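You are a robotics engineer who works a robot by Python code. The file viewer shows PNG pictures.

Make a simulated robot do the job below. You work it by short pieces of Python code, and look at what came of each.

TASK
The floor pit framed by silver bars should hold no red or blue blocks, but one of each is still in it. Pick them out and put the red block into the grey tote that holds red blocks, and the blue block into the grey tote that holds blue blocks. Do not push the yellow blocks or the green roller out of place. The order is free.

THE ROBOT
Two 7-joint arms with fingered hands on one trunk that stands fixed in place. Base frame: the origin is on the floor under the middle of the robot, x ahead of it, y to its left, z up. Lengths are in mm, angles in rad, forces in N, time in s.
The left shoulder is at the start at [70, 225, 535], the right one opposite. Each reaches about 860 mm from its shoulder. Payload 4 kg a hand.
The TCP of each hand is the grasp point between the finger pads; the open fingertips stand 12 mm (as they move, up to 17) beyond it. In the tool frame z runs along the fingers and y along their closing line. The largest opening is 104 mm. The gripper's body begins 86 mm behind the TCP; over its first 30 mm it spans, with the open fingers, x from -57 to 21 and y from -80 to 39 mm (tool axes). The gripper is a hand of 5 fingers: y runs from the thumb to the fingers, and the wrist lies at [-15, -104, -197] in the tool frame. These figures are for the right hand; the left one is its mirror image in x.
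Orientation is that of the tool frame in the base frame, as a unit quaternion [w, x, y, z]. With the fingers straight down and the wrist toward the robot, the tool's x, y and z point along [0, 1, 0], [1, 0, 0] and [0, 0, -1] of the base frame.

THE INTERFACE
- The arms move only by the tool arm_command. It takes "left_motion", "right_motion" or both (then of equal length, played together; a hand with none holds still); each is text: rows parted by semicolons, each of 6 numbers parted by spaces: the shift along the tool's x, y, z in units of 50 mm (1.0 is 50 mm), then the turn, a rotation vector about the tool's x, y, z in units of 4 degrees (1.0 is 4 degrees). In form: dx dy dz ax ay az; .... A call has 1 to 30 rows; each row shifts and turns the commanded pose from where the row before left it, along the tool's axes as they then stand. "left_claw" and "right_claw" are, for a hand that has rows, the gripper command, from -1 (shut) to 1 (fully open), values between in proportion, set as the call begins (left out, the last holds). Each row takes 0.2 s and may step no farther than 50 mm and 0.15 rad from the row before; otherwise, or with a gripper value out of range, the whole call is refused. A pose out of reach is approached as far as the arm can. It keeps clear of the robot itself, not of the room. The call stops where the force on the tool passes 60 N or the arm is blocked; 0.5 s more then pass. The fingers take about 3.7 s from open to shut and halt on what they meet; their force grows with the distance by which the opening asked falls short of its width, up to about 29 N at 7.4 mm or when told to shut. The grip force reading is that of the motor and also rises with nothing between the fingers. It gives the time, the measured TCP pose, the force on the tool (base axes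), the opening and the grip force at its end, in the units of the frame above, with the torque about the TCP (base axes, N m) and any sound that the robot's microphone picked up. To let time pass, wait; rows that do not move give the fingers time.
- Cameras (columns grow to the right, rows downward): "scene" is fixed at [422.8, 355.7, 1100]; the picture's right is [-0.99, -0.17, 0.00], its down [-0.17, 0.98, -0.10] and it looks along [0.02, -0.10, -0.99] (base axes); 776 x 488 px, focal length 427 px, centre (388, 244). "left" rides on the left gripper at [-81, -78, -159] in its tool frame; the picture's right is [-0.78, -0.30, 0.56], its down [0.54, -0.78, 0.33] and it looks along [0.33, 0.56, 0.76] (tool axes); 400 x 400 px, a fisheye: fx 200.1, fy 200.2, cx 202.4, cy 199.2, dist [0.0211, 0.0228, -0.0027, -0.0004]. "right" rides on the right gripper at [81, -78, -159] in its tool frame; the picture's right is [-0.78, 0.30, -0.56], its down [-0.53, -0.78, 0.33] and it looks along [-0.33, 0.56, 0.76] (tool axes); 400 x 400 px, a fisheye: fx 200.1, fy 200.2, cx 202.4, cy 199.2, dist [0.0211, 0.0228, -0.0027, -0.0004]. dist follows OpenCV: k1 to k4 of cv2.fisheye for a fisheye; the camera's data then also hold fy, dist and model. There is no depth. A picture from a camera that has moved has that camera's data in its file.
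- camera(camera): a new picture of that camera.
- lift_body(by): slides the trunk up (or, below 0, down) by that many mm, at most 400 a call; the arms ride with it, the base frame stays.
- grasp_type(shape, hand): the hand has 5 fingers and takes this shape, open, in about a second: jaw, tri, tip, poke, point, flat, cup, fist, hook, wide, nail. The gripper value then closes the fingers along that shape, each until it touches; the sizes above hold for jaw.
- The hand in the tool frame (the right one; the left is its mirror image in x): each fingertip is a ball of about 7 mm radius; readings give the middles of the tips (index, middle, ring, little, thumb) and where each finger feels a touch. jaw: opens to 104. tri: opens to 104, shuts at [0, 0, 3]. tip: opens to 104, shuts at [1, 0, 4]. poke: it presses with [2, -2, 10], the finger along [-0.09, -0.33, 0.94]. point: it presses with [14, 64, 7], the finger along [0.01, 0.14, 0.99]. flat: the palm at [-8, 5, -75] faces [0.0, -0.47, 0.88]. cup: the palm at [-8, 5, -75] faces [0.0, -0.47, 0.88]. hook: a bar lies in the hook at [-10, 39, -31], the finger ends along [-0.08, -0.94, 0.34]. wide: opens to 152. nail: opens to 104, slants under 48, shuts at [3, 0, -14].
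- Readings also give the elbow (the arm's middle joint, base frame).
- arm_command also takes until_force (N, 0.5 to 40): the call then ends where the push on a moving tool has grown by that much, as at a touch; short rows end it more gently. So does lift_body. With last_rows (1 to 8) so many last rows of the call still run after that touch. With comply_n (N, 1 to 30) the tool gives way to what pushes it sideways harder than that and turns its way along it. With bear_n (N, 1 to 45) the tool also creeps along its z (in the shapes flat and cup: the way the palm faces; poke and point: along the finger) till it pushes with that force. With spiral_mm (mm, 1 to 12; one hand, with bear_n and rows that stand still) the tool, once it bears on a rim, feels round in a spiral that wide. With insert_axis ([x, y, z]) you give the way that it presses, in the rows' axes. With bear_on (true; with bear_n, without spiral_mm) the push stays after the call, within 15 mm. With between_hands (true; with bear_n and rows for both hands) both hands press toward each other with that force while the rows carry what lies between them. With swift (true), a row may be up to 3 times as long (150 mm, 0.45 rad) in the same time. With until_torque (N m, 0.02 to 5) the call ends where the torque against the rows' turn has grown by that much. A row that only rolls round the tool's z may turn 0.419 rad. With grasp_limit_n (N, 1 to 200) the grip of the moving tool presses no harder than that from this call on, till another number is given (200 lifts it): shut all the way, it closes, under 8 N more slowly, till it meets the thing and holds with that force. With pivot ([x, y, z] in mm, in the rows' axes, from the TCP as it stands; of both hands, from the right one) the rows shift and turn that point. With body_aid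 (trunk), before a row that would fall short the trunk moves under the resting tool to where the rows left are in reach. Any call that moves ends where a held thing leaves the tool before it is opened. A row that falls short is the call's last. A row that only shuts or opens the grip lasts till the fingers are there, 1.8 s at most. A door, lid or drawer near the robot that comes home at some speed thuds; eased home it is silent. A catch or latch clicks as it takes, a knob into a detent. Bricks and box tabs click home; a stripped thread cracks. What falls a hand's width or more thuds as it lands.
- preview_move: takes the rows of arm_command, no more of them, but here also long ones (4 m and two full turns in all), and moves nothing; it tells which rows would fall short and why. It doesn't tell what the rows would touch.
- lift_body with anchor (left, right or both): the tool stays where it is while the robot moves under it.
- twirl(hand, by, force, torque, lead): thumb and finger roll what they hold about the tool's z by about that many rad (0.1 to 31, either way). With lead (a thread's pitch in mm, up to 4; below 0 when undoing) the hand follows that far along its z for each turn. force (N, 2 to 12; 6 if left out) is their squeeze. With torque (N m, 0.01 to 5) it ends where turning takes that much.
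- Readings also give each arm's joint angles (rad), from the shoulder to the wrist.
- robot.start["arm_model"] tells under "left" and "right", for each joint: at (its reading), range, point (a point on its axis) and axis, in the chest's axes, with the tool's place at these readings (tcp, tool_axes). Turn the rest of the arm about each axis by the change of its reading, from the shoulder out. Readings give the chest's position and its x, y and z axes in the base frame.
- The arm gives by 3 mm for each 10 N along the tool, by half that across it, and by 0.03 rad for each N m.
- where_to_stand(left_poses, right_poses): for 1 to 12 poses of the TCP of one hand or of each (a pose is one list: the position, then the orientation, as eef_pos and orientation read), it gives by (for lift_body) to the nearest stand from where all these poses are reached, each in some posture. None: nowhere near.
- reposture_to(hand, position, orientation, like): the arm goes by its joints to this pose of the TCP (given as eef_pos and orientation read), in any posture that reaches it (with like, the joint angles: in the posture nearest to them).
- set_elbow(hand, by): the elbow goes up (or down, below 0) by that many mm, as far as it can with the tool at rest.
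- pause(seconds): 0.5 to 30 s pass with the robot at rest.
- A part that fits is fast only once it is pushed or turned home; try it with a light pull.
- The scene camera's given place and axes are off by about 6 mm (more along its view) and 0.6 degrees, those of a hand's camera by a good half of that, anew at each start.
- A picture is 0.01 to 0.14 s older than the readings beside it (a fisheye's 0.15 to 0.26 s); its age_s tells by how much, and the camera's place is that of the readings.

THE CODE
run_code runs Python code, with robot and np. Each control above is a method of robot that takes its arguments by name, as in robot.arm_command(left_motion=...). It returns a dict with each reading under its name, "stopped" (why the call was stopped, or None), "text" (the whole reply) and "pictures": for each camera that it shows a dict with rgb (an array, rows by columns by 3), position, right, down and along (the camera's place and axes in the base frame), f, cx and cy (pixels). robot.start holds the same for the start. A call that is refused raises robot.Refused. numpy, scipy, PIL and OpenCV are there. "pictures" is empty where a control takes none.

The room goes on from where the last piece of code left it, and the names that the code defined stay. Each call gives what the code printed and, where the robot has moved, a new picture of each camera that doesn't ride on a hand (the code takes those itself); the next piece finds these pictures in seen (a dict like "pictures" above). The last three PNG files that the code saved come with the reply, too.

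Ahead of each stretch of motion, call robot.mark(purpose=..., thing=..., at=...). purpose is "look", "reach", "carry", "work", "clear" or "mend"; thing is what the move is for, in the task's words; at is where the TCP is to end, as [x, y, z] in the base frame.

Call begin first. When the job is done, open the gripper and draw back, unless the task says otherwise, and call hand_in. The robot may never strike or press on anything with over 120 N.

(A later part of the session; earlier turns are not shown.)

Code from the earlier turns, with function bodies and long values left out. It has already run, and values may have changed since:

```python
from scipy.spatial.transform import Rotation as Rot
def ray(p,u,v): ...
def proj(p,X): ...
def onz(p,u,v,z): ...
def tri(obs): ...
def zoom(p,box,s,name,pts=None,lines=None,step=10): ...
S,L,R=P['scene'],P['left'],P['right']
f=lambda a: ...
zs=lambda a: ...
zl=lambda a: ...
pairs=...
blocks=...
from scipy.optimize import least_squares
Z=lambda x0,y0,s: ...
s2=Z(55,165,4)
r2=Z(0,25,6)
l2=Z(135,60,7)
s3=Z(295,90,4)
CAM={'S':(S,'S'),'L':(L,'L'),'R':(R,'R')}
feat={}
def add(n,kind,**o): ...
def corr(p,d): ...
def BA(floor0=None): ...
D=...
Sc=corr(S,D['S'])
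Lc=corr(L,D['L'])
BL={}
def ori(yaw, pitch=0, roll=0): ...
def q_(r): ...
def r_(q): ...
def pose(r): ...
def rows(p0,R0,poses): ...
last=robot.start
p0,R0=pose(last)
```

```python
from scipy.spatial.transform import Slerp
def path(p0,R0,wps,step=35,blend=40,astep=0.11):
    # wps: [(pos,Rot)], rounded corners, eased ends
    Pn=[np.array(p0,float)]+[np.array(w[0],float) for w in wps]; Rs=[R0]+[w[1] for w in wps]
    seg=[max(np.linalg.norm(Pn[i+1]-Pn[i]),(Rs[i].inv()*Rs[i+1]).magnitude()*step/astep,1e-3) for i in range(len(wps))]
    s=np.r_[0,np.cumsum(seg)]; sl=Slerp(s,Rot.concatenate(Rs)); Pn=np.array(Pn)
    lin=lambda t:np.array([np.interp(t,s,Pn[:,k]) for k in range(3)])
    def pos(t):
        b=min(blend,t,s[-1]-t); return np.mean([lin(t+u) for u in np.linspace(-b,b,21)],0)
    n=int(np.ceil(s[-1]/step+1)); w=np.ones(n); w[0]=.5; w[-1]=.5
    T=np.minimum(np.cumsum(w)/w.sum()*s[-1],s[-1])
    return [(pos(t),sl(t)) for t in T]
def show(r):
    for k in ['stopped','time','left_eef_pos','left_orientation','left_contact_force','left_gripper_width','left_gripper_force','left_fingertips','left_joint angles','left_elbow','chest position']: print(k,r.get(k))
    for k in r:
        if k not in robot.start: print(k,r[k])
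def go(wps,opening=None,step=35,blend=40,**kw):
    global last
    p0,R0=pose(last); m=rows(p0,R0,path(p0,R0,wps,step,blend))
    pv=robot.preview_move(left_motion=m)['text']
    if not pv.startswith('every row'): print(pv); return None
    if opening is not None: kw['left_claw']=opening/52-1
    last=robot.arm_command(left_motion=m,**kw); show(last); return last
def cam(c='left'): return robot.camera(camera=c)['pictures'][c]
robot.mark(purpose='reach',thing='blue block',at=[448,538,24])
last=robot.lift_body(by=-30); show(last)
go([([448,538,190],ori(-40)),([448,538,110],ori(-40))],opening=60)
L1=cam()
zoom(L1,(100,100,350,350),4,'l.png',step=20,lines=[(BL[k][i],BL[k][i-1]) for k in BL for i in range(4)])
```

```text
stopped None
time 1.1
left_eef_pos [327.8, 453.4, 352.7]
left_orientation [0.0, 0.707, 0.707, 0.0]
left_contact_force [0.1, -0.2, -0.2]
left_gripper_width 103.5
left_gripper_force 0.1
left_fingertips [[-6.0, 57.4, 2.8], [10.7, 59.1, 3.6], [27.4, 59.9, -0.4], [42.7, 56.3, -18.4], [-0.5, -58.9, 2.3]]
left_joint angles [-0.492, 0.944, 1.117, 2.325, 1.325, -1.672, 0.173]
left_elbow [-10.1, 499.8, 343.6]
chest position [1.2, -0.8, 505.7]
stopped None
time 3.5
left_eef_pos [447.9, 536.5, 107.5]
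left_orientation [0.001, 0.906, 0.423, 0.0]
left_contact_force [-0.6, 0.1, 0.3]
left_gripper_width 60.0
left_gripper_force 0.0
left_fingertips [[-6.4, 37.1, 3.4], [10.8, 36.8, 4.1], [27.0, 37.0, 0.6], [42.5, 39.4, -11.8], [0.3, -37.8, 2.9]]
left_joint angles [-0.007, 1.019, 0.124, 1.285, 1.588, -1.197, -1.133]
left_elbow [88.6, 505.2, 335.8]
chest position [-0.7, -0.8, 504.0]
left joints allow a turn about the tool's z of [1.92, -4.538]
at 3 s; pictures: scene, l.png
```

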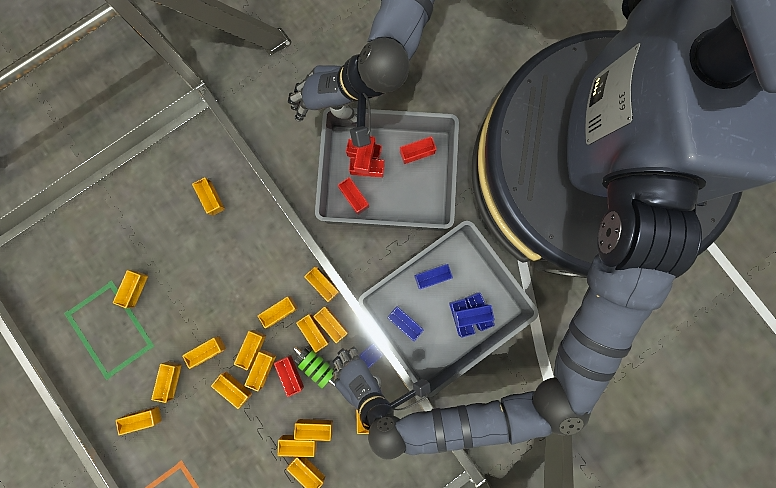

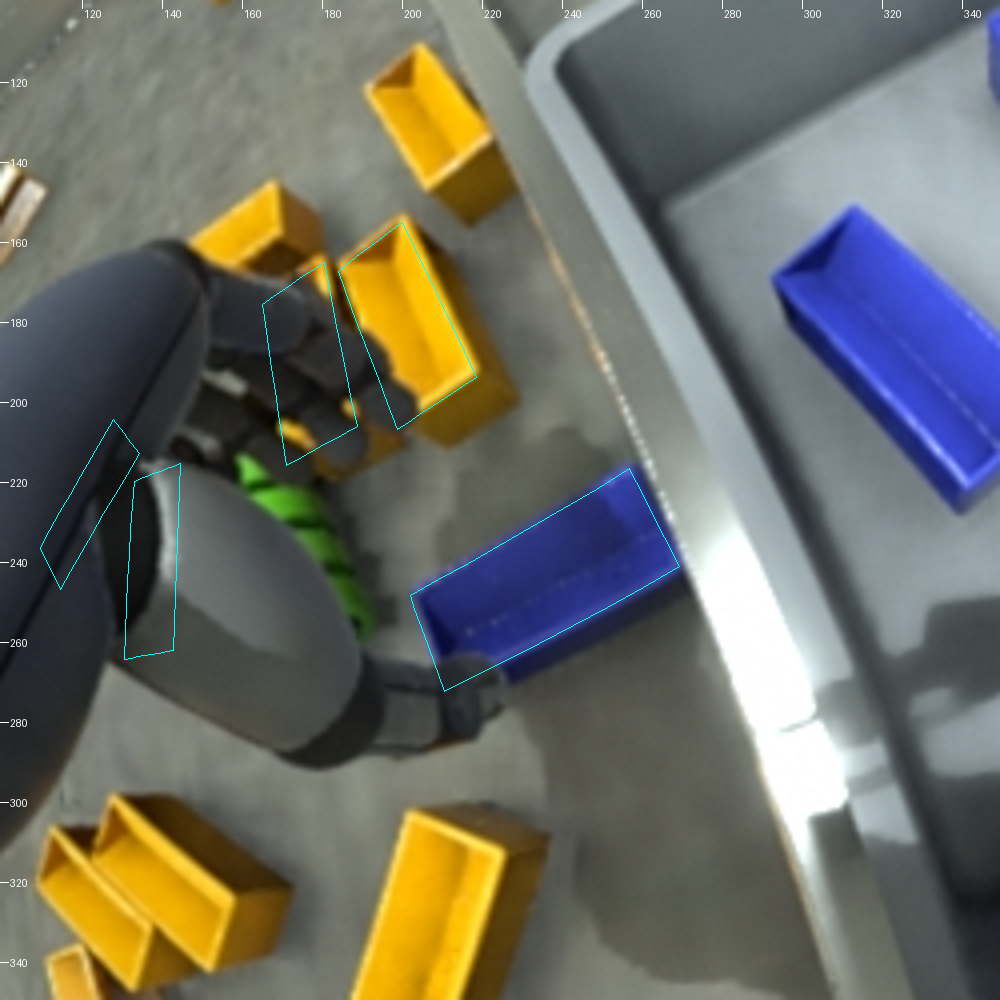

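```python
l3=Z(100,100,4)
CAM['L1']=(L1,'L')
add('b1','top',L1=l3((409,594))); add('b2','top',S=zs((1112,310)),L1=l3((630,462))); add('b3','top',S=zs((1186,398)),L1=l3((680,565)))
add('C1','top',L1=l3((338,266))); add('C2','top',L1=l3((403,213))); add('C3','top',L1=l3((479,374)))
add('H0','top',L1=l3((363,89))); add('H1','top',L1=l3((420,42))); add('H3','top',L1=l3((428,191)))
add('F1','top',L1=l3((276,180)))
D,zf,zt,X=BA(0)
print({k:X[k] for k in ['r1','r2','r3','r4','b1','b2','b3','b4','ax1','ax2']})
cb=np.mean([X[k] for k in ['b1','b2','b3','b4']],0); e=X['b1']-X['b2']+X['b4']-X['b3']; print(cb,np.degrees(np.arctan2(e[1],e[0]))-90)
e/=np.linalg.norm(e); tgt=cb-4*e; tgt[2]=24; print(tgt)
if np.linalg.norm(tgt[:2]-[448,537])<5:
    r=go([(tgt,ori(-40))],step=20)
    if r and not r['stopped'] and np.linalg.norm(r['left_contact_force'])<4:
        last=robot.arm_command(left_motion='0 0 0 0 0 0',left_claw=-1,grasp_limit_n=14); print(last['text'])
    L2=cam(); zoom(L2,(50,50,350,350),3,'l.png',step=20)
```

```text
cost 25.3 {'S': array([  2.5,  -1.6, -18.8,   2.5,   0.7,   6. ]), 'L': array([ 0.9,  1.2,  1.9, -8.8,  2.7,  1.8]), 'R': array([-0.5, -0.6, -2.3, -1.4, -2.4, -1.1])} floor -0.0 top 35.3 sd [0.5 1.8]
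{'r1': array([670.3, 583.8,  35.3]), 'r2': array([640.7, 564.3,  35.4]), 'r3': array([591.6, 638. ,  35.3]), 'r4': array([621.3, 658.4,  35.3]), 'b1': array([490.7, 563.6,  35.3]), 'b2': array([434.2, 495.7,  35.4]), 'b3': array([406.7, 519.3,  35.3]), 'b4': array([462.6, 586.5,  35.3]), 'ax1': array([628.3, 541.5,  28.6]), 'ax2': array([509.8, 613.7,  27.7])}
[448.5 541.3  35.3] -39.78500742510172
[446.  538.2  24. ]
stopped None
time 5.0
left_eef_pos [445.2, 537.8, 26.3]
left_orientation [0.0, 0.906, 0.423, 0.0]
left_contact_force [0.2, 0.1, 0.1]
left_gripper_width 60.0
left_gripper_force 0.0
left_fingertips [[-6.4, 37.1, 3.4], [10.8, 36.8, 4.1], [27.0, 37.0, 0.6], [42.5, 39.4, -11.8], [0.3, -37.8, 2.9]]
left_joint angles [0.072, 0.89, 0.045, 1.077, 1.545, -1.131, -1.319]
left_elbow [105.5, 483.3, 299.5]
chest position [-0.7, -0.8, 504.0]
left joints allow a turn about the tool's z of [0.873, -4.014]
time: 7.7
left_eef_pos: [445.2, 537.8, 26.4]
left_orientation: [0.0, 0.906, 0.423, 0.0]
left_contact_force: [0.7, 1.3, 0.5]
left_mean force: [0.01, -0.04, -0.04]
left_torque: [-0.02, 0.02, -0.02]
left_gripper_width: 17.3
left_gripper_force: 13.9
left_shape: jaw
left_fingertips: [[-5.6, 13.6, 2.7], [11.0, 7.8, 2.4], [28.4, 10.3, 0.0], [42.2, 18.4, -11.3], [-0.8, -16.1, 2.5]]
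left_touch: [[-7.8, 18.7, -11.1], [9.6, 4.0, -2.7], [27.9, 10.6, -9.0], [41.7, 13.0, -12.7], [1.1, -18.1, -7.8]]
left_joint angles: [0.072, 0.89, 0.045, 1.079, 1.545, -1.131, -1.318]
left_elbow: [105.5, 483.3, 299.5]
right_eef_pos: [582.2, 56.3, 328.9]
right_orientation: [0.001, 0.707, 0.707, 0.001]
right_contact_force: [0.6, 0.1, -0.5]
right_mean force: [0.16, -0.01, 0.03]
right_torque: [-0.07, -0.01, -0.01]
right_gripper_width: 103.7
right_gripper_force: 0.1
right_shape: jaw
right_fingertips: [[6.5, 57.5, 2.8], [-11.6, 58.8, 4.3], [-27.2, 57.9, 0.5], [-43.2, 56.3, -19.7], [0.4, -58.9, 1.9]]
right_joint angles: [1.77, 0.15, -1.749, 1.541, -2.019, 1.332, -1.656]
right_elbow: [391.9, -255.7, 569.0]
left joints allow a turn about the tool's z of: [0.873, -4.014]
trunk travel left (down, up): [0.0, 940.0]
chest position: [-0.7, -0.8, 504.0]
chest axes: [[1.0, 0.0, -0.0002], [0.0, 1.0, -0.0003], [0.0002, 0.0003, 1.0]]
at 8 s; pictures: scene, l.png
```

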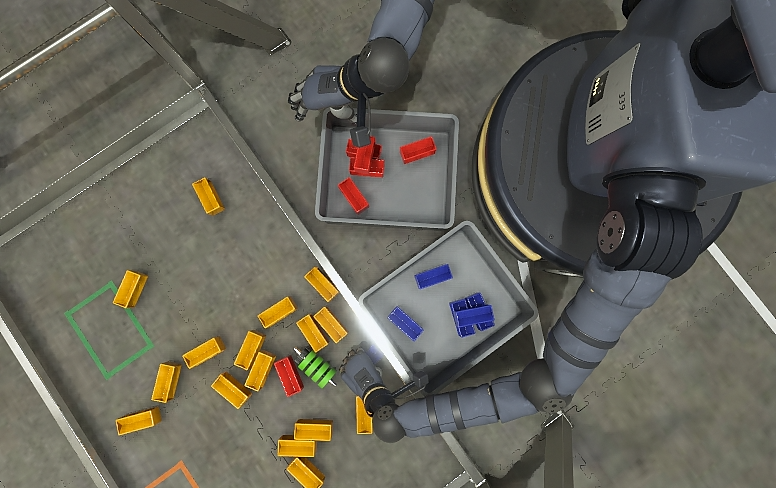

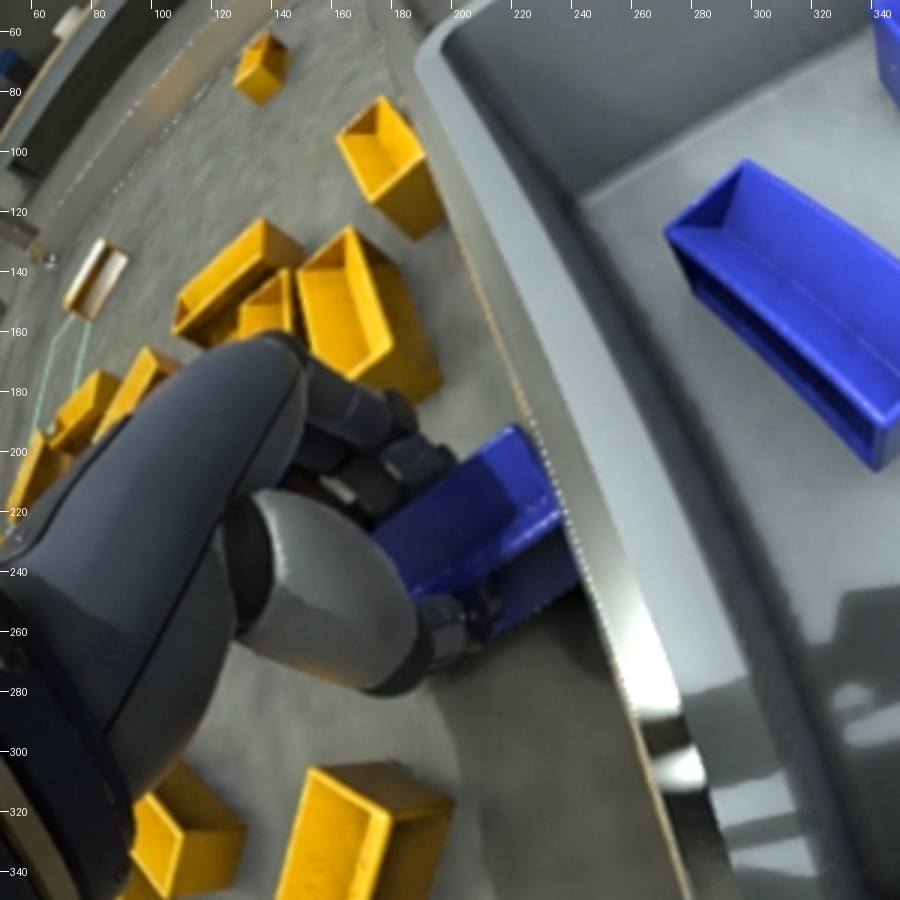

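```python
def boxlines(Q,z0=0,col='cyan'):
    Q=np.array(Q); B=Q.copy(); B[:,2]=z0
    return [(Q[i],Q[i-1],col) for i in range(4)]+[(B[i],B[i-1],'white') for i in range(4)]+[(Q[i],B[i],'white') for i in range(4)]
def bright(p,g=.55):
    q=dict(p); q['rgb']=(255*(p['rgb']/255.)**g).astype(np.uint8); return q
p0,R0=pose(last)
zoom(bright(corr(L2,D['L'])),(140,160,270,290),8,'l.png',pts=p0+R0.apply(last['left_fingertips']),lines=boxlines([X[k] for k in ['b1','b2','b3','b4']]))
zoom(L1,(0,0,400,400),3,'a.png',step=20)
```

```text
at 8 s; pictures: l.png, a.png
```

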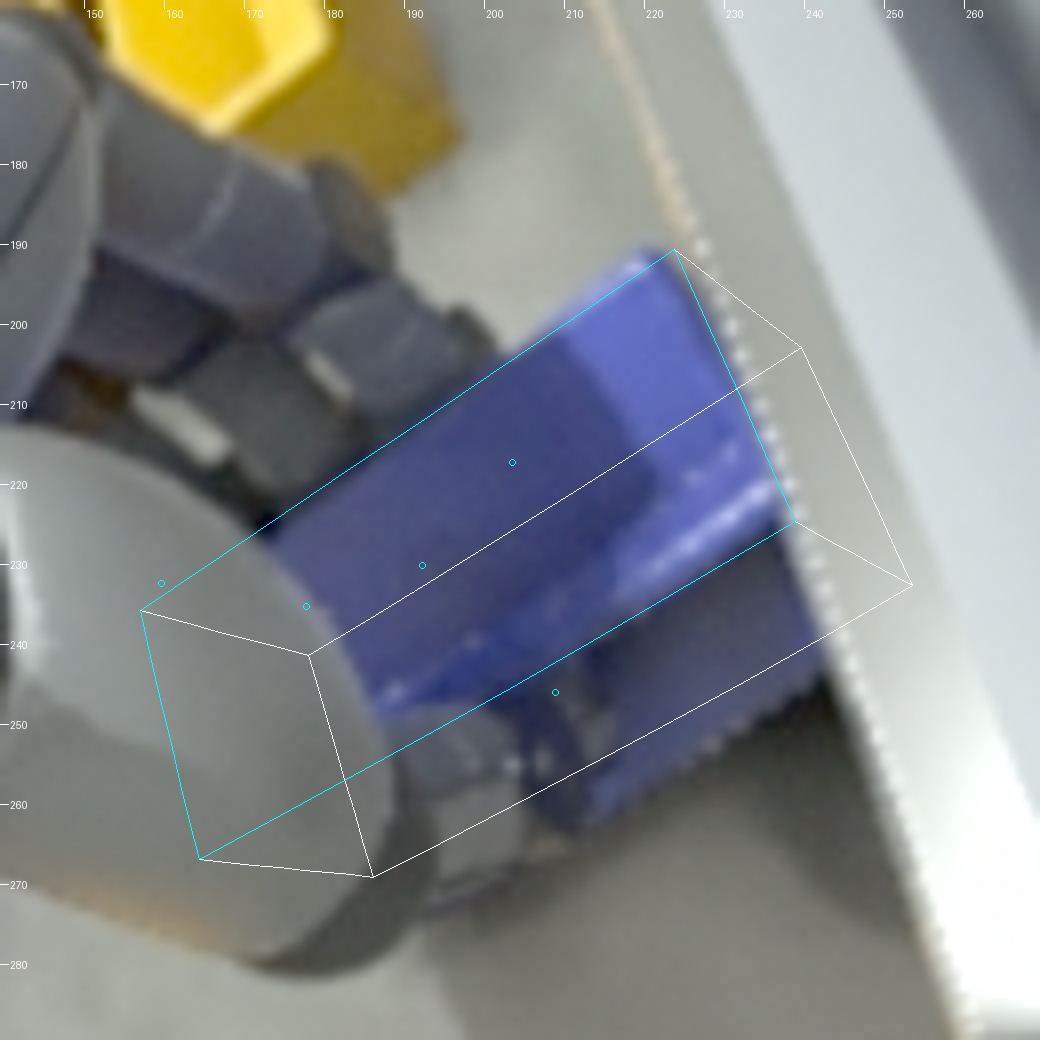

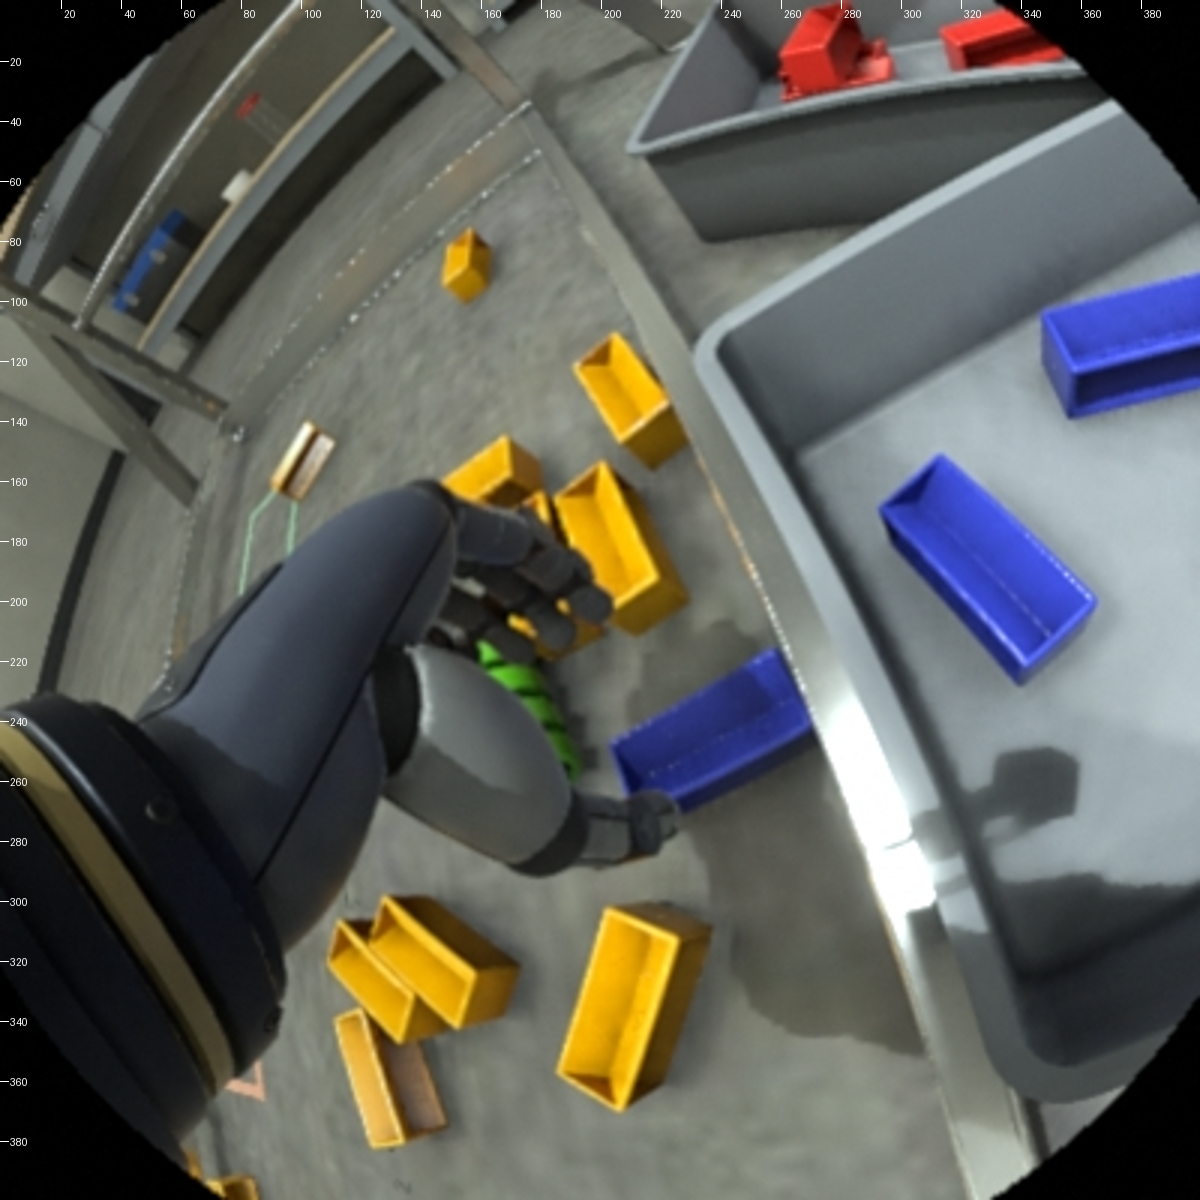

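```python
print('rim corner',tri([(Sc,*s3((262,838))),(corr(L1,D['L']),*l3((542,62))),(Lc,*f((672,468))),(corr(L2,D['L']),*Z(50,50,3)((430,52)))]))
TB={'T1':([(372,910),(410,866),(514,960),(479,1004)],40),'T2':([(478,740),(612,696),(632,752),(498,797)],40),'St':([(617,852),(742,812),(798,942),(665,990)],45)}
u=np.array([.705,.709,0]);v=np.array([.709,-.705,0]);c=np.array([275,372,0])
uv=lambda X_:np.array([(X_-c)@u,(X_-c)@v])
for k,(pp,z) in TB.items(): print(k,[uv(onz(Sc,*s3(a),z)) for a in pp])
print('floor corners',[uv(onz(Lc,*f(a),3)) for a in [(695,505),(622,730),(900,832),(975,565)]])
print('rim inner',[uv(onz(Lc,*f(a),105)) for a in [(676,473),(590,738),(925,866)]])
```

```text
rim corner (array([484. , 391.4,  95.6]), [np.float64(0.9455605761586027), np.float64(1.622246457852412), np.float64(0.8911638125618946), np.float64(1.8149764881371246)])
T1 [array([134.1,  59. ]), array([99. , 67.1]), array([ 80.5, -17.5]), array([113.9, -26.5])]
T2 [array([ 18.1, 105.8]), array([-66.8,  78.7]), array([-56.,  43.]), array([29. , 69.6])]
St [array([-10.7,  -1. ]), array([-88.7, -26.7]), array([ -68.6, -110.8]), array([ 15.7, -86.1])]
floor corners [array([158.5, 128.7]), array([ 157.4, -133.6]), array([-148.1, -133.3]), array([-150. ,  125.2])]
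rim inner [array([151.8, 127.8]), array([ 149.9, -130.7]), array([-152.4, -130.7])]
at 8 s; pictures: none, as the robot has not moved
```

```python
def hand_spheres(op):
    h=op/2+7; s=[]
    for x,z in [(-6,3),(11,4),(27,0),(43,-12)]:
        s+=[(x,h,z,7),(x,h+6,z-13,8),(x,h+12,z-28,9),(x,h+12,z-50,10)]
    s+=[(0,-h,3,7),(0,-h-9,-10,9),(0,-h-17,-25,10),(0,-50,-50,16),(0,-52,-80,22),(15,-60,-110,30),(45,0,-90,15)]
    return np.array(s,float)
def pdist(Pts,poly,h):
    poly=np.asarray(poly)[:,:2]; d=np.full(len(Pts),1e9); sg=[]
    for i in range(len(poly)):
        a,b=poly[i-1],poly[i]; t=np.clip((Pts[:,:2]-a)@(b-a)/((b-a)@(b-a)),0,1)
        d=np.minimum(d,np.linalg.norm(Pts[:,:2]-a-t[:,None]*(b-a),axis=1)); w=Pts[:,:2]-a; sg.append((b-a)[0]*w[:,1]-(b-a)[1]*w[:,0]>0)
    sg=np.array(sg); ins=sg.all(0)|(~sg).all(0); d[ins]=0
    return np.hypot(d,np.maximum(Pts[:,2]-h,0))
def search(obst,cands,yaws,bx=3,op=50):
    Sx=np.vstack([hand_spheres(op),[(bx+x,y,5,0) for x in np.linspace(-44,44,9) for y in (-21,0,21)]]); out=[]
    for yw in yaws:
        Q=ori(yw).apply(Sx[:,:3]); A=(cands[:,None,:]+Q[None]).reshape(-1,3)
        d=np.min([pdist(A,po,h) for po,h in obst],0).reshape(len(cands),-1)-Sx[:,3]; d=d.min(1); i=d.argmax()
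        print(yw,cands[i],round(d[i],1))
ob=[([onz(Sc,*s3(a),z) for a in pp],42) for pp,z in TB.values()]
ob.append(([onz(Sc,*s3(a),78) for a in [(638,885),(783,858),(797,920),(652,948)]],80))
W=lambda a,b:c+a*u+b*v
ob+=[([W(148,-200),W(148,200),W(165,200),W(165,-200)],97),([W(-148,-200),W(-148,200),W(-165,200),W(-165,-200)],97),([W(-200,125),W(200,125),W(200,140),W(-200,140)],97),([W(-200,-128),W(200,-128),W(200,-143),W(-200,-143)],97)]
search(ob,np.array([W(a,b)+[0,0,29] for a in range(-120,121,3) for b in range(-100,101,3)]),range(-60,61,10))
```

```text
-60 [308.2 381.3  29. ] 2.4
-50 [310.3 383.4  29. ] 2.6
-40 [312.4 381.3  29. ] 3.1
-30 [314.6 379.2  29. ] 3.5
-20 [274.1 453.3  29. ] 1.6
-10 [274.  461.8  29. ] 2.5
0 [271.9 459.7  29. ] 6.0
10 [276.1 468.2  29. ] 8.3
20 [282.5 466.1  29. ] 7.1
30 [278.2 474.5  29. ] 6.1
40 [278.2 474.5  29. ] 6.4
50 [306.1 383.4  29. ] 6.0
60 [310.3 383.4  29. ] 4.3
at 8 s; pictures: none, as the robot has not moved
```

```python
robot.mark(purpose='carry',thing='blue block',at=[276,468,30])
r=go([([450,543,160],ori(-40)),([276,468,160],ori(10)),([276,468,62],ori(10))],step=32,blend=45)
L3=cam()
zoom(corr(L3,D['L']),(0,0,400,400),3,'l.png',step=20,lines=[(po[i],po[i-1]) for po,h in ob[:4] for i in range(4)])
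```

```text
stopped None
time 11.5
left_eef_pos [276.4, 472.4, 62.1]
left_orientation [0.0, 0.644, 0.765, 0.0]
left_contact_force [0.2, 0.3, -0.6]
left_gripper_width 16.9
left_gripper_force 14.4
left_fingertips [[-5.6, 13.6, 2.7], [9.8, 7.2, 3.0], [28.4, 10.3, 0.0], [42.2, 18.4, -11.3], [-0.2, -17.2, 2.6]]
left_joint angles [-0.775, 0.435, 0.627, 2.075, 0.784, -0.901, -0.12]
left_elbow [-125.2, 372.2, 284.3]
chest position [0.9, -0.0, 504.5]
left_touch [[-8.0, 17.8, -11.4], [10.7, 3.9, -2.1], [27.8, 9.5, -10.0], [42.0, 13.7, -13.0], [0.8, -18.9, -8.7]]
left joints allow a turn about the tool's z of [3.665, -0.175]
at 12 s; pictures: scene, l.png
```

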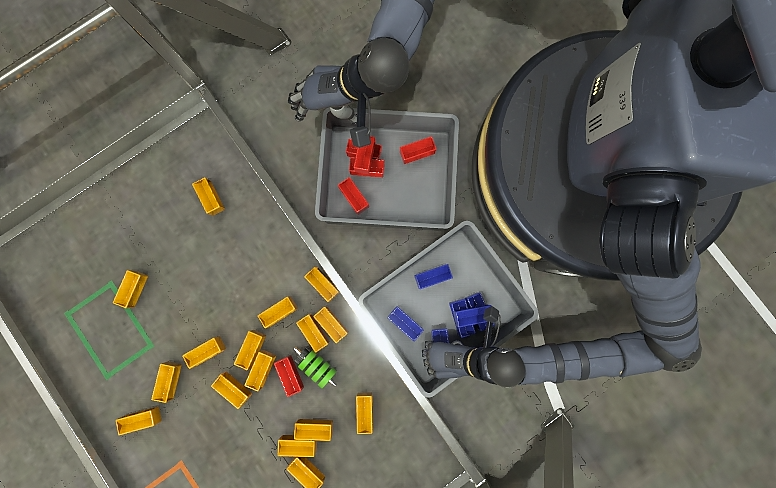

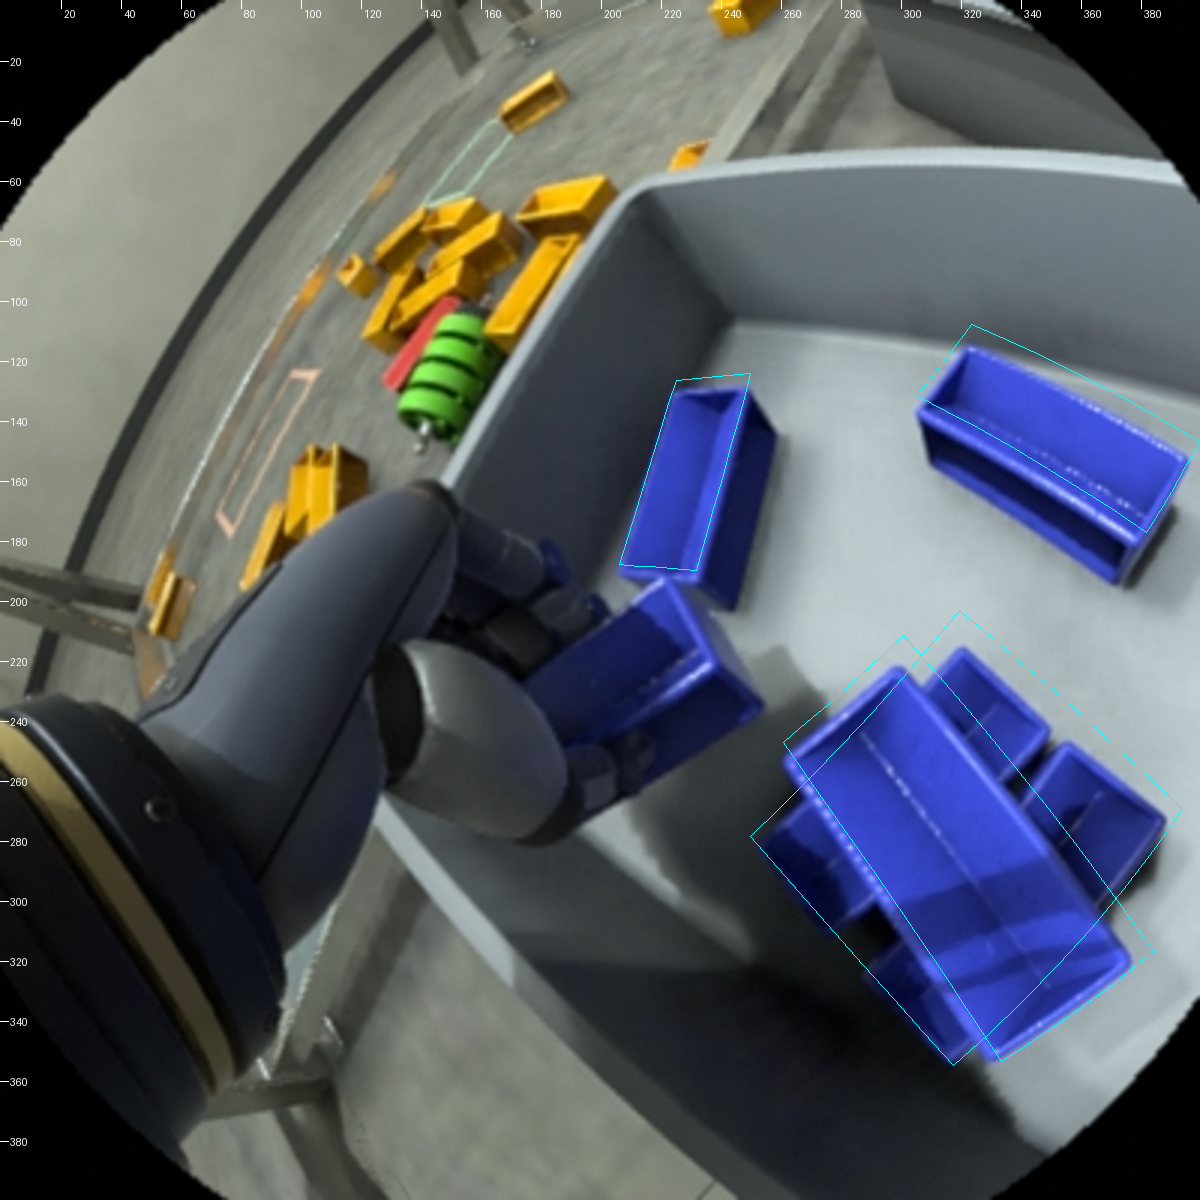

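```python
r=go([([276,471,28],ori(10))],step=12,until_force=2.5)
if last['left_eef_pos'][2]<38:
    robot.mark(purpose='clear',thing='blue block',at=[276,471,150])
    last=robot.arm_command(left_motion='0 0 0 0 0 0',left_claw=50/52-1); show(last)
L4=cam()
zoom(corr(L4,D['L']),(100,100,350,350),4,'l.png',step=20)
S2=cam('scene')
zoom(corr(S2,D['S']),(250,330,345,410),12,'a.png',lines=boxlines([X[k] for k in ['r1','r2','r3','r4']]))
```

```text
stopped None
time 13.2
left_eef_pos [275.9, 469.3, 28.9]
left_orientation [-0.001, 0.644, 0.765, 0.001]
left_contact_force [-1.0, 0.3, 2.3]
left_gripper_width 17.4
left_gripper_force 13.9
left_fingertips [[-6.1, 13.4, 3.9], [10.0, 7.3, 1.9], [26.9, 8.6, -0.4], [43.9, 18.4, -13.6], [-0.2, -17.2, 2.6]]
left_joint angles [-0.745, 0.41, 0.564, 1.99, 0.757, -0.822, -0.162]
left_elbow [-121.4, 365.2, 275.5]
chest position [0.8, -0.1, 504.5]
left_touch [[-6.9, 17.0, -10.6], [8.4, 4.0, 0.7], [27.2, 8.5, -8.4], [42.3, 12.4, -13.3], [1.3, -19.0, -7.1]]
left joints allow a turn about the tool's z of [3.491, -0.175]
stopped None
time 14.7
left_eef_pos [274.8, 469.7, 27.5]
left_orientation [-0.001, 0.644, 0.765, 0.0]
left_contact_force [-0.1, -1.0, 0.2]
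left_gripper_width 49.7
left_gripper_force 0.1
left_fingertips [[-6.3, 31.7, 3.6], [10.8, 31.1, 2.8], [27.7, 33.7, -0.3], [43.1, 34.0, -12.1], [0.3, -33.0, 2.0]]
left_joint angles [-0.745, 0.408, 0.562, 1.988, 0.756, -0.822, -0.162]
left_elbow [-121.4, 365.2, 275.5]
chest position [0.9, -0.0, 504.4]
left_mean force [-0.19, 0.0, 0.42]
right_mean force [-0.09, -0.15, -0.08]
left joints allow a turn about the tool's z of [3.491, -0.175]
at 15 s; pictures: scene, l.png, a.png
```

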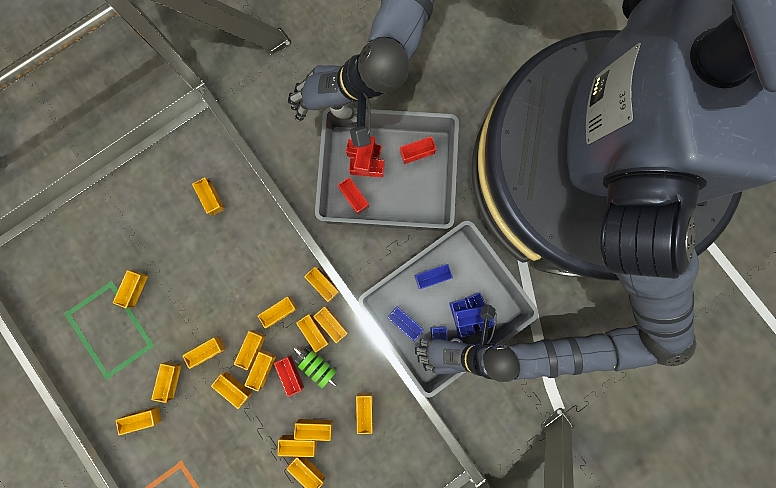

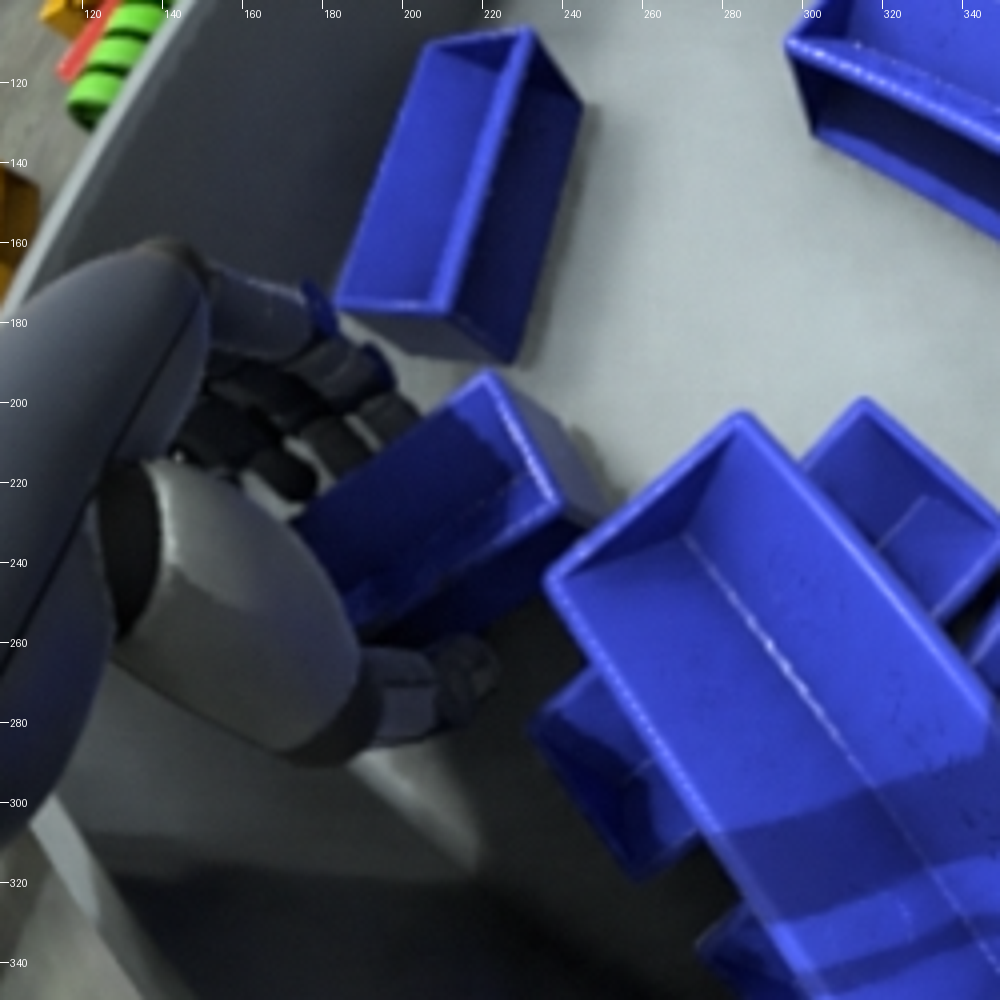

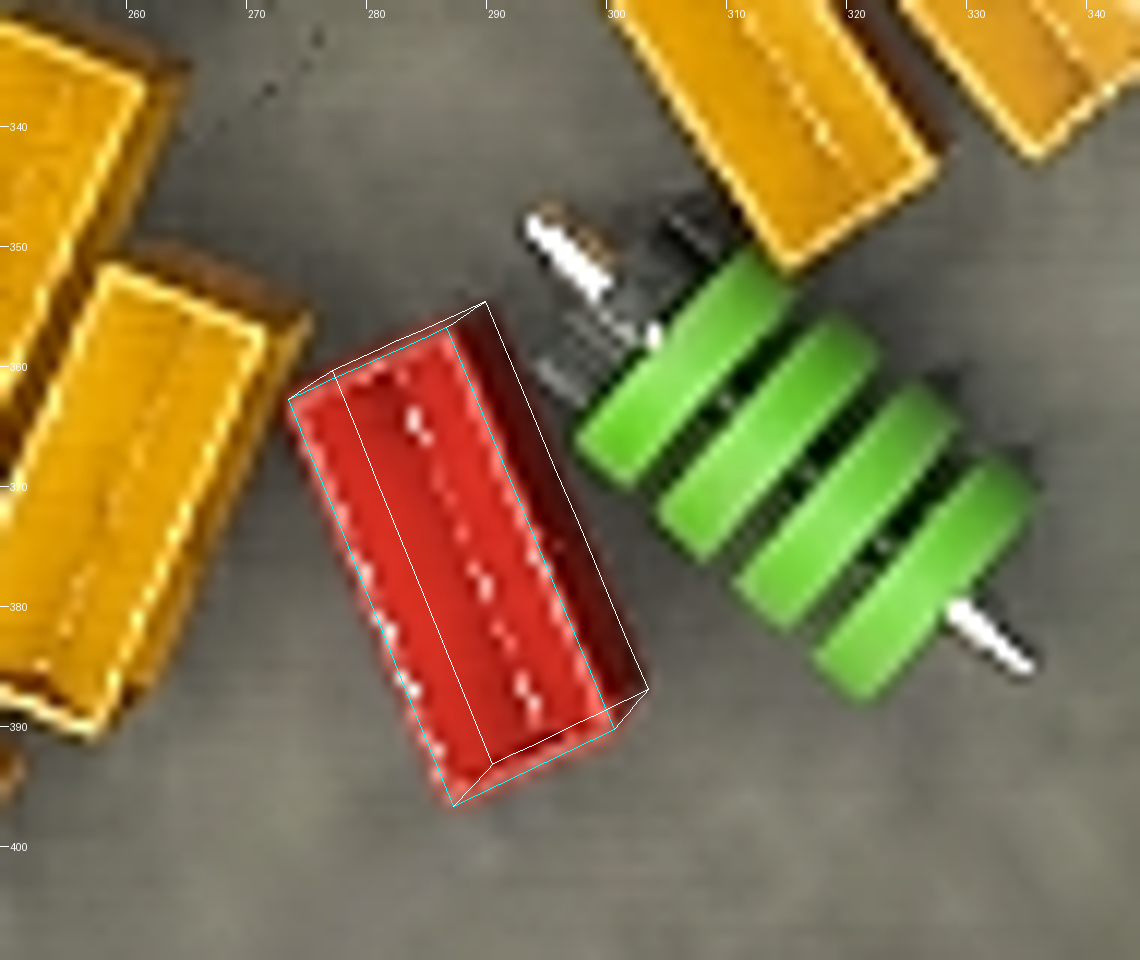

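```python
Sc=corr(S,D['S']); s4=Z(250,330,12)
cr=np.mean([X[k] for k in ['r1','r2','r3','r4']],0); ex=X['r4']-X['r1']+X['r3']-X['r2']; ex[2]=0; ex/=np.linalg.norm(ex); ey=np.array([ex[1],-ex[0],0])
print(cr,np.degrees(np.arctan2(ey[1],ey[0])))
rf=lambda P_:np.array([(P_-cr)@ex,(P_-cr)@ey,P_[2]])
print('near',[rf(onz(Sc,*s4(a),25)) for a in [(575,440),(630,490),(657,515),(703,562),(733,588),(785,632),(812,658),(862,705)]])
print('far',[rf(onz(Sc,*s4(a),25)) for a in [(795,290),(830,310),(880,352),(915,382),(960,425),(995,450),(1040,495)]])
print('axis',rf(X['ax1']),rf(X['ax2']))
print('A',[rf(onz(Sc,*zs(a),36)) for a in blocks['A']])
p0,R0=pose(last); Lk=corr(L4,D['L'])
for x0 in (0,):
  for a in [(498,665),(490,695),(470,722),(440,738),(400,743),(375,748),(340,765),(290,760),(465,637),(430,645),(395,648),(362,648)]:
    o=R0.inv().apply(Lk['position']-p0); d=R0.inv().apply(ray(Lk,*l3(a))); print(a,o+d*(x0-o[0])/d[0])
zoom(bright(Lk),(120,190,250,310),8,'l.png',pts=p0+R0.apply(last['left_fingertips']))
```

```text
[631.  611.1  35.3] 33.50687883408742
near [array([-11.9, -30.6,  25. ]), array([  2.1, -37.1,  25. ]), array([  9.1, -40.3,  25. ]), array([ 21.8, -45.3,  25. ]), array([ 29.2, -48.9,  25. ]), array([ 41.8, -55.3,  25. ]), array([ 48.9, -58.4,  25. ]), array([ 61.9, -64.1,  25. ])]
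far [array([-21.4, -84.5,  25. ]), array([-14.6, -89.6,  25. ]), array([ -2.5, -95.7,  25. ]), array([   6.2, -100. ,   25. ]), array([  18. , -105.1,   25. ]), array([  25.7, -109.8,   25. ]), array([  37.9, -114.7,   25. ])]
axis [-56.5 -40.7  28.6] [ 69.1 -99.6  27.7]
A [array([-86.2,  41.3,  36. ]), array([-58.8,  15. ,  36. ]), array([ 2.7, 79.1, 36. ]), array([-24.6, 104.9,  36. ])]
(498, 665) [  0.  -33.1  20.9]
(490, 695) [  0.  -41.3  11. ]
(470, 722) [  0.  -47.9  -2.5]
(440, 738) [  0.  -51.3 -16.6]
(400, 743) [  0.  -52.  -30.9]
(375, 748) [  0.  -52.8 -38.9]
(340, 765) [  0.  -55.6 -49.8]
(290, 760) [  0.  -54.5 -61.4]
(465, 637) [ -0.  -26.5   9.2]
(430, 645) [  0.  -30.   -8.1]
(395, 648) [  0.  -31.9 -22.2]
(362, 648) [  0.  -32.9 -33.5]
at 15 s; pictures: l.png
```

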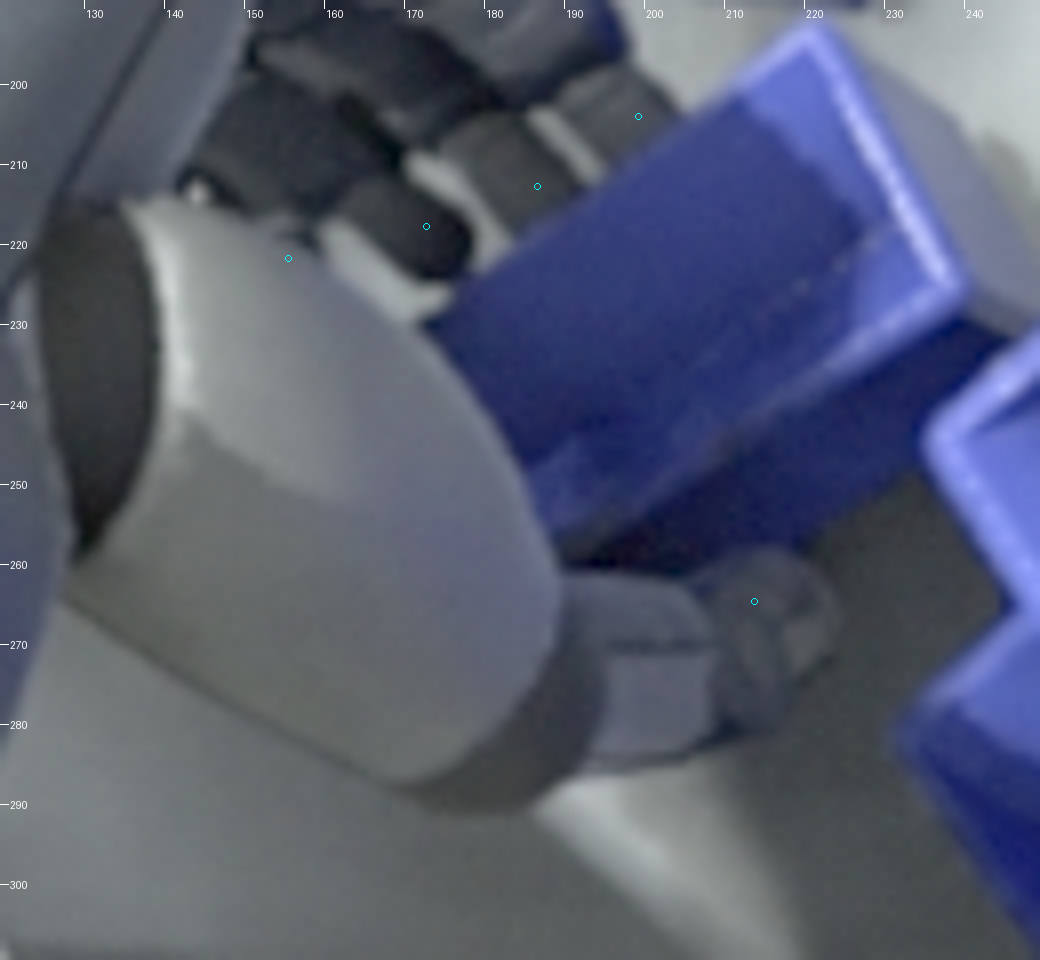

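```python
p0,R0=pose(last)
for pt in (0,2,4,6,8):
    g=cr+22*ex+4*ey
    w=[([p0[0],p0[1],145],ori(10)),([g[0],g[1],145],ori(33.5,pt)),([g[0],g[1],20],ori(33.5,pt))]
    wr=np.array([g[0],g[1],24])+ori(33.5,pt).apply([15,-104,-197])
    print(pt,round(np.linalg.norm(wr-[70,225,504]),1),robot.preview_move(left_motion=rows(p0,R0,path(p0,R0,w)))['text'])
m=robot.start['arm_model']['left']; pts=np.array(m['point']); ax=np.array(m['axis'])
for q in (0.035,0.1,0.2,0.3,0.4,0.5,0.6): print(q,np.linalg.norm(pts[3]+Rot.from_rotvec(ax[3]*(q-m['at'][3])).apply(pts[5]-pts[3])-pts[1]))
```

```text
0 648.1 left hand would fall short: row 19 (row 19: joint 4 at its end (1 is at the shoulder); short by 14.0 mm and 0.0 rad; no clear posture reaches the last pose from here; with body_aid the robot looks for a place from which the rows are in reach)
left fingertips at the last pose, as now bent (base frame): [[653.0, 645.0, 17.0], [643.0, 658.0, 18.0], [635.0, 673.0, 21.0], [627.0, 687.0, 33.0], [596.0, 614.0, 19.0]]
2 643.6 left hand would fall short: row 19 (row 19: joint 4 at its end (1 is at the shoulder); short by 4.0 mm and 0.0 rad; no clear posture reaches the last pose from here; with body_aid the robot looks for a place from which the rows are in reach)
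left fingertips at the last pose, as now bent (base frame): [[653.0, 645.0, 18.0], [643.0, 659.0, 19.0], [636.0, 673.0, 22.0], [627.0, 687.0, 34.0], [596.0, 614.0, 18.0]]
4 639.5 every row is in reach
left fingertips at the last pose, as now bent (base frame): [[653.0, 645.0, 19.0], [643.0, 658.0, 20.0], [635.0, 673.0, 23.0], [627.0, 686.0, 35.0], [596.0, 614.0, 17.0]]
6 635.6 every row is in reach
left fingertips at the last pose, as now bent (base frame): [[653.0, 645.0, 20.0], [643.0, 658.0, 21.0], [635.0, 673.0, 24.0], [626.0, 686.0, 36.0], [596.0, 614.0, 15.0]]
8 632.1 every row is in reach
left fingertips at the last pose, as now bent (base frame): [[653.0, 645.0, 22.0], [643.0, 659.0, 23.0], [635.0, 673.0, 26.0], [626.0, 686.0, 38.0], [596.0, 614.0, 15.0]]
0.035 640.5717778156312
0.1 641.1715459674687
0.2 640.7732092893748
0.3 638.7747838668645
0.4 635.1812795252936
0.5 630.0017052390555
0.6 623.2490473735535
at 15 s; pictures: scene
```

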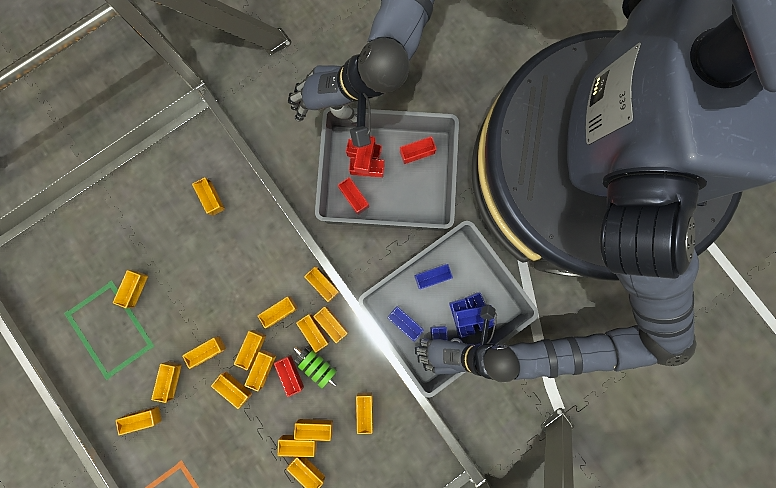

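```python
p0,R0=pose(last)
r=go([([p0[0],p0[1],145],ori(10))],step=36)
g=cr+22*ex+4*ey
robot.mark(purpose='reach',thing='red block',at=[float(g[0]),float(g[1]),25])
r=go([([g[0]-15,g[1]-8,150],ori(33.5,6)),([g[0],g[1],68],ori(33.5,6))],step=36,blend=45)
L5=cam(); Lk=corr(L5,D['L'])
p0,R0=pose(last); tips=p0+R0.apply(last['left_fingertips']); print([rf(t) for t in tips])
RB=[X[k] for k in ['r1','r2','r3','r4']]
zoom(bright(Lk,.8),(140,150,320,330),6,'l.png',pts=list(tips)+[X['ax1'],X['ax2']],lines=boxlines(RB))
```

```text
stopped None
time 16.1
left_eef_pos [278.2, 469.4, 143.6]
left_orientation [0.0, 0.64, 0.769, 0.001]
left_contact_force [-0.5, -0.4, -0.1]
left_gripper_width 50.0
left_gripper_force 0.2
left_fingertips [[-6.3, 31.7, 3.6], [10.8, 31.1, 2.8], [27.7, 33.7, -0.3], [43.1, 35.4, -12.5], [0.3, -33.0, 2.0]]
left_joint angles [-0.829, 0.501, 0.792, 2.271, 0.859, -1.086, 0.01]
left_elbow [-128.1, 397.1, 303.9]
chest position [0.9, -0.0, 504.4]
left joints allow a turn about the tool's z of [3.84, -0.698]
stopped None
time 19.3
left_eef_pos [619.9, 629.7, 71.5]
left_orientation [0.024, 0.474, 0.879, 0.046]
left_contact_force [-0.2, 0.1, -0.3]
left_gripper_width 50.0
left_gripper_force 0.1
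left_fingertips [[-6.3, 31.7, 3.6], [10.8, 31.1, 2.8], [27.7, 33.7, -0.3], [43.1, 35.4, -12.5], [0.3, -33.0, 2.0]]
left_joint angles [0.63, 0.656, -0.021, 0.717, 0.419, -0.726, 0.166]
left_elbow [241.5, 424.7, 305.1]
chest position [0.9, -0.1, 504.5]
left joints allow a turn about the tool's z of [0.349, -0.873]
[array([15.2, 32.9, 71.2]), array([32.3, 32.3, 72. ]), array([49.2, 34.6, 75.3]), array([64.6, 35.1, 87.7]), array([ 22. , -31.6,  66.1])]
at 19 s; pictures: scene, l.png
```

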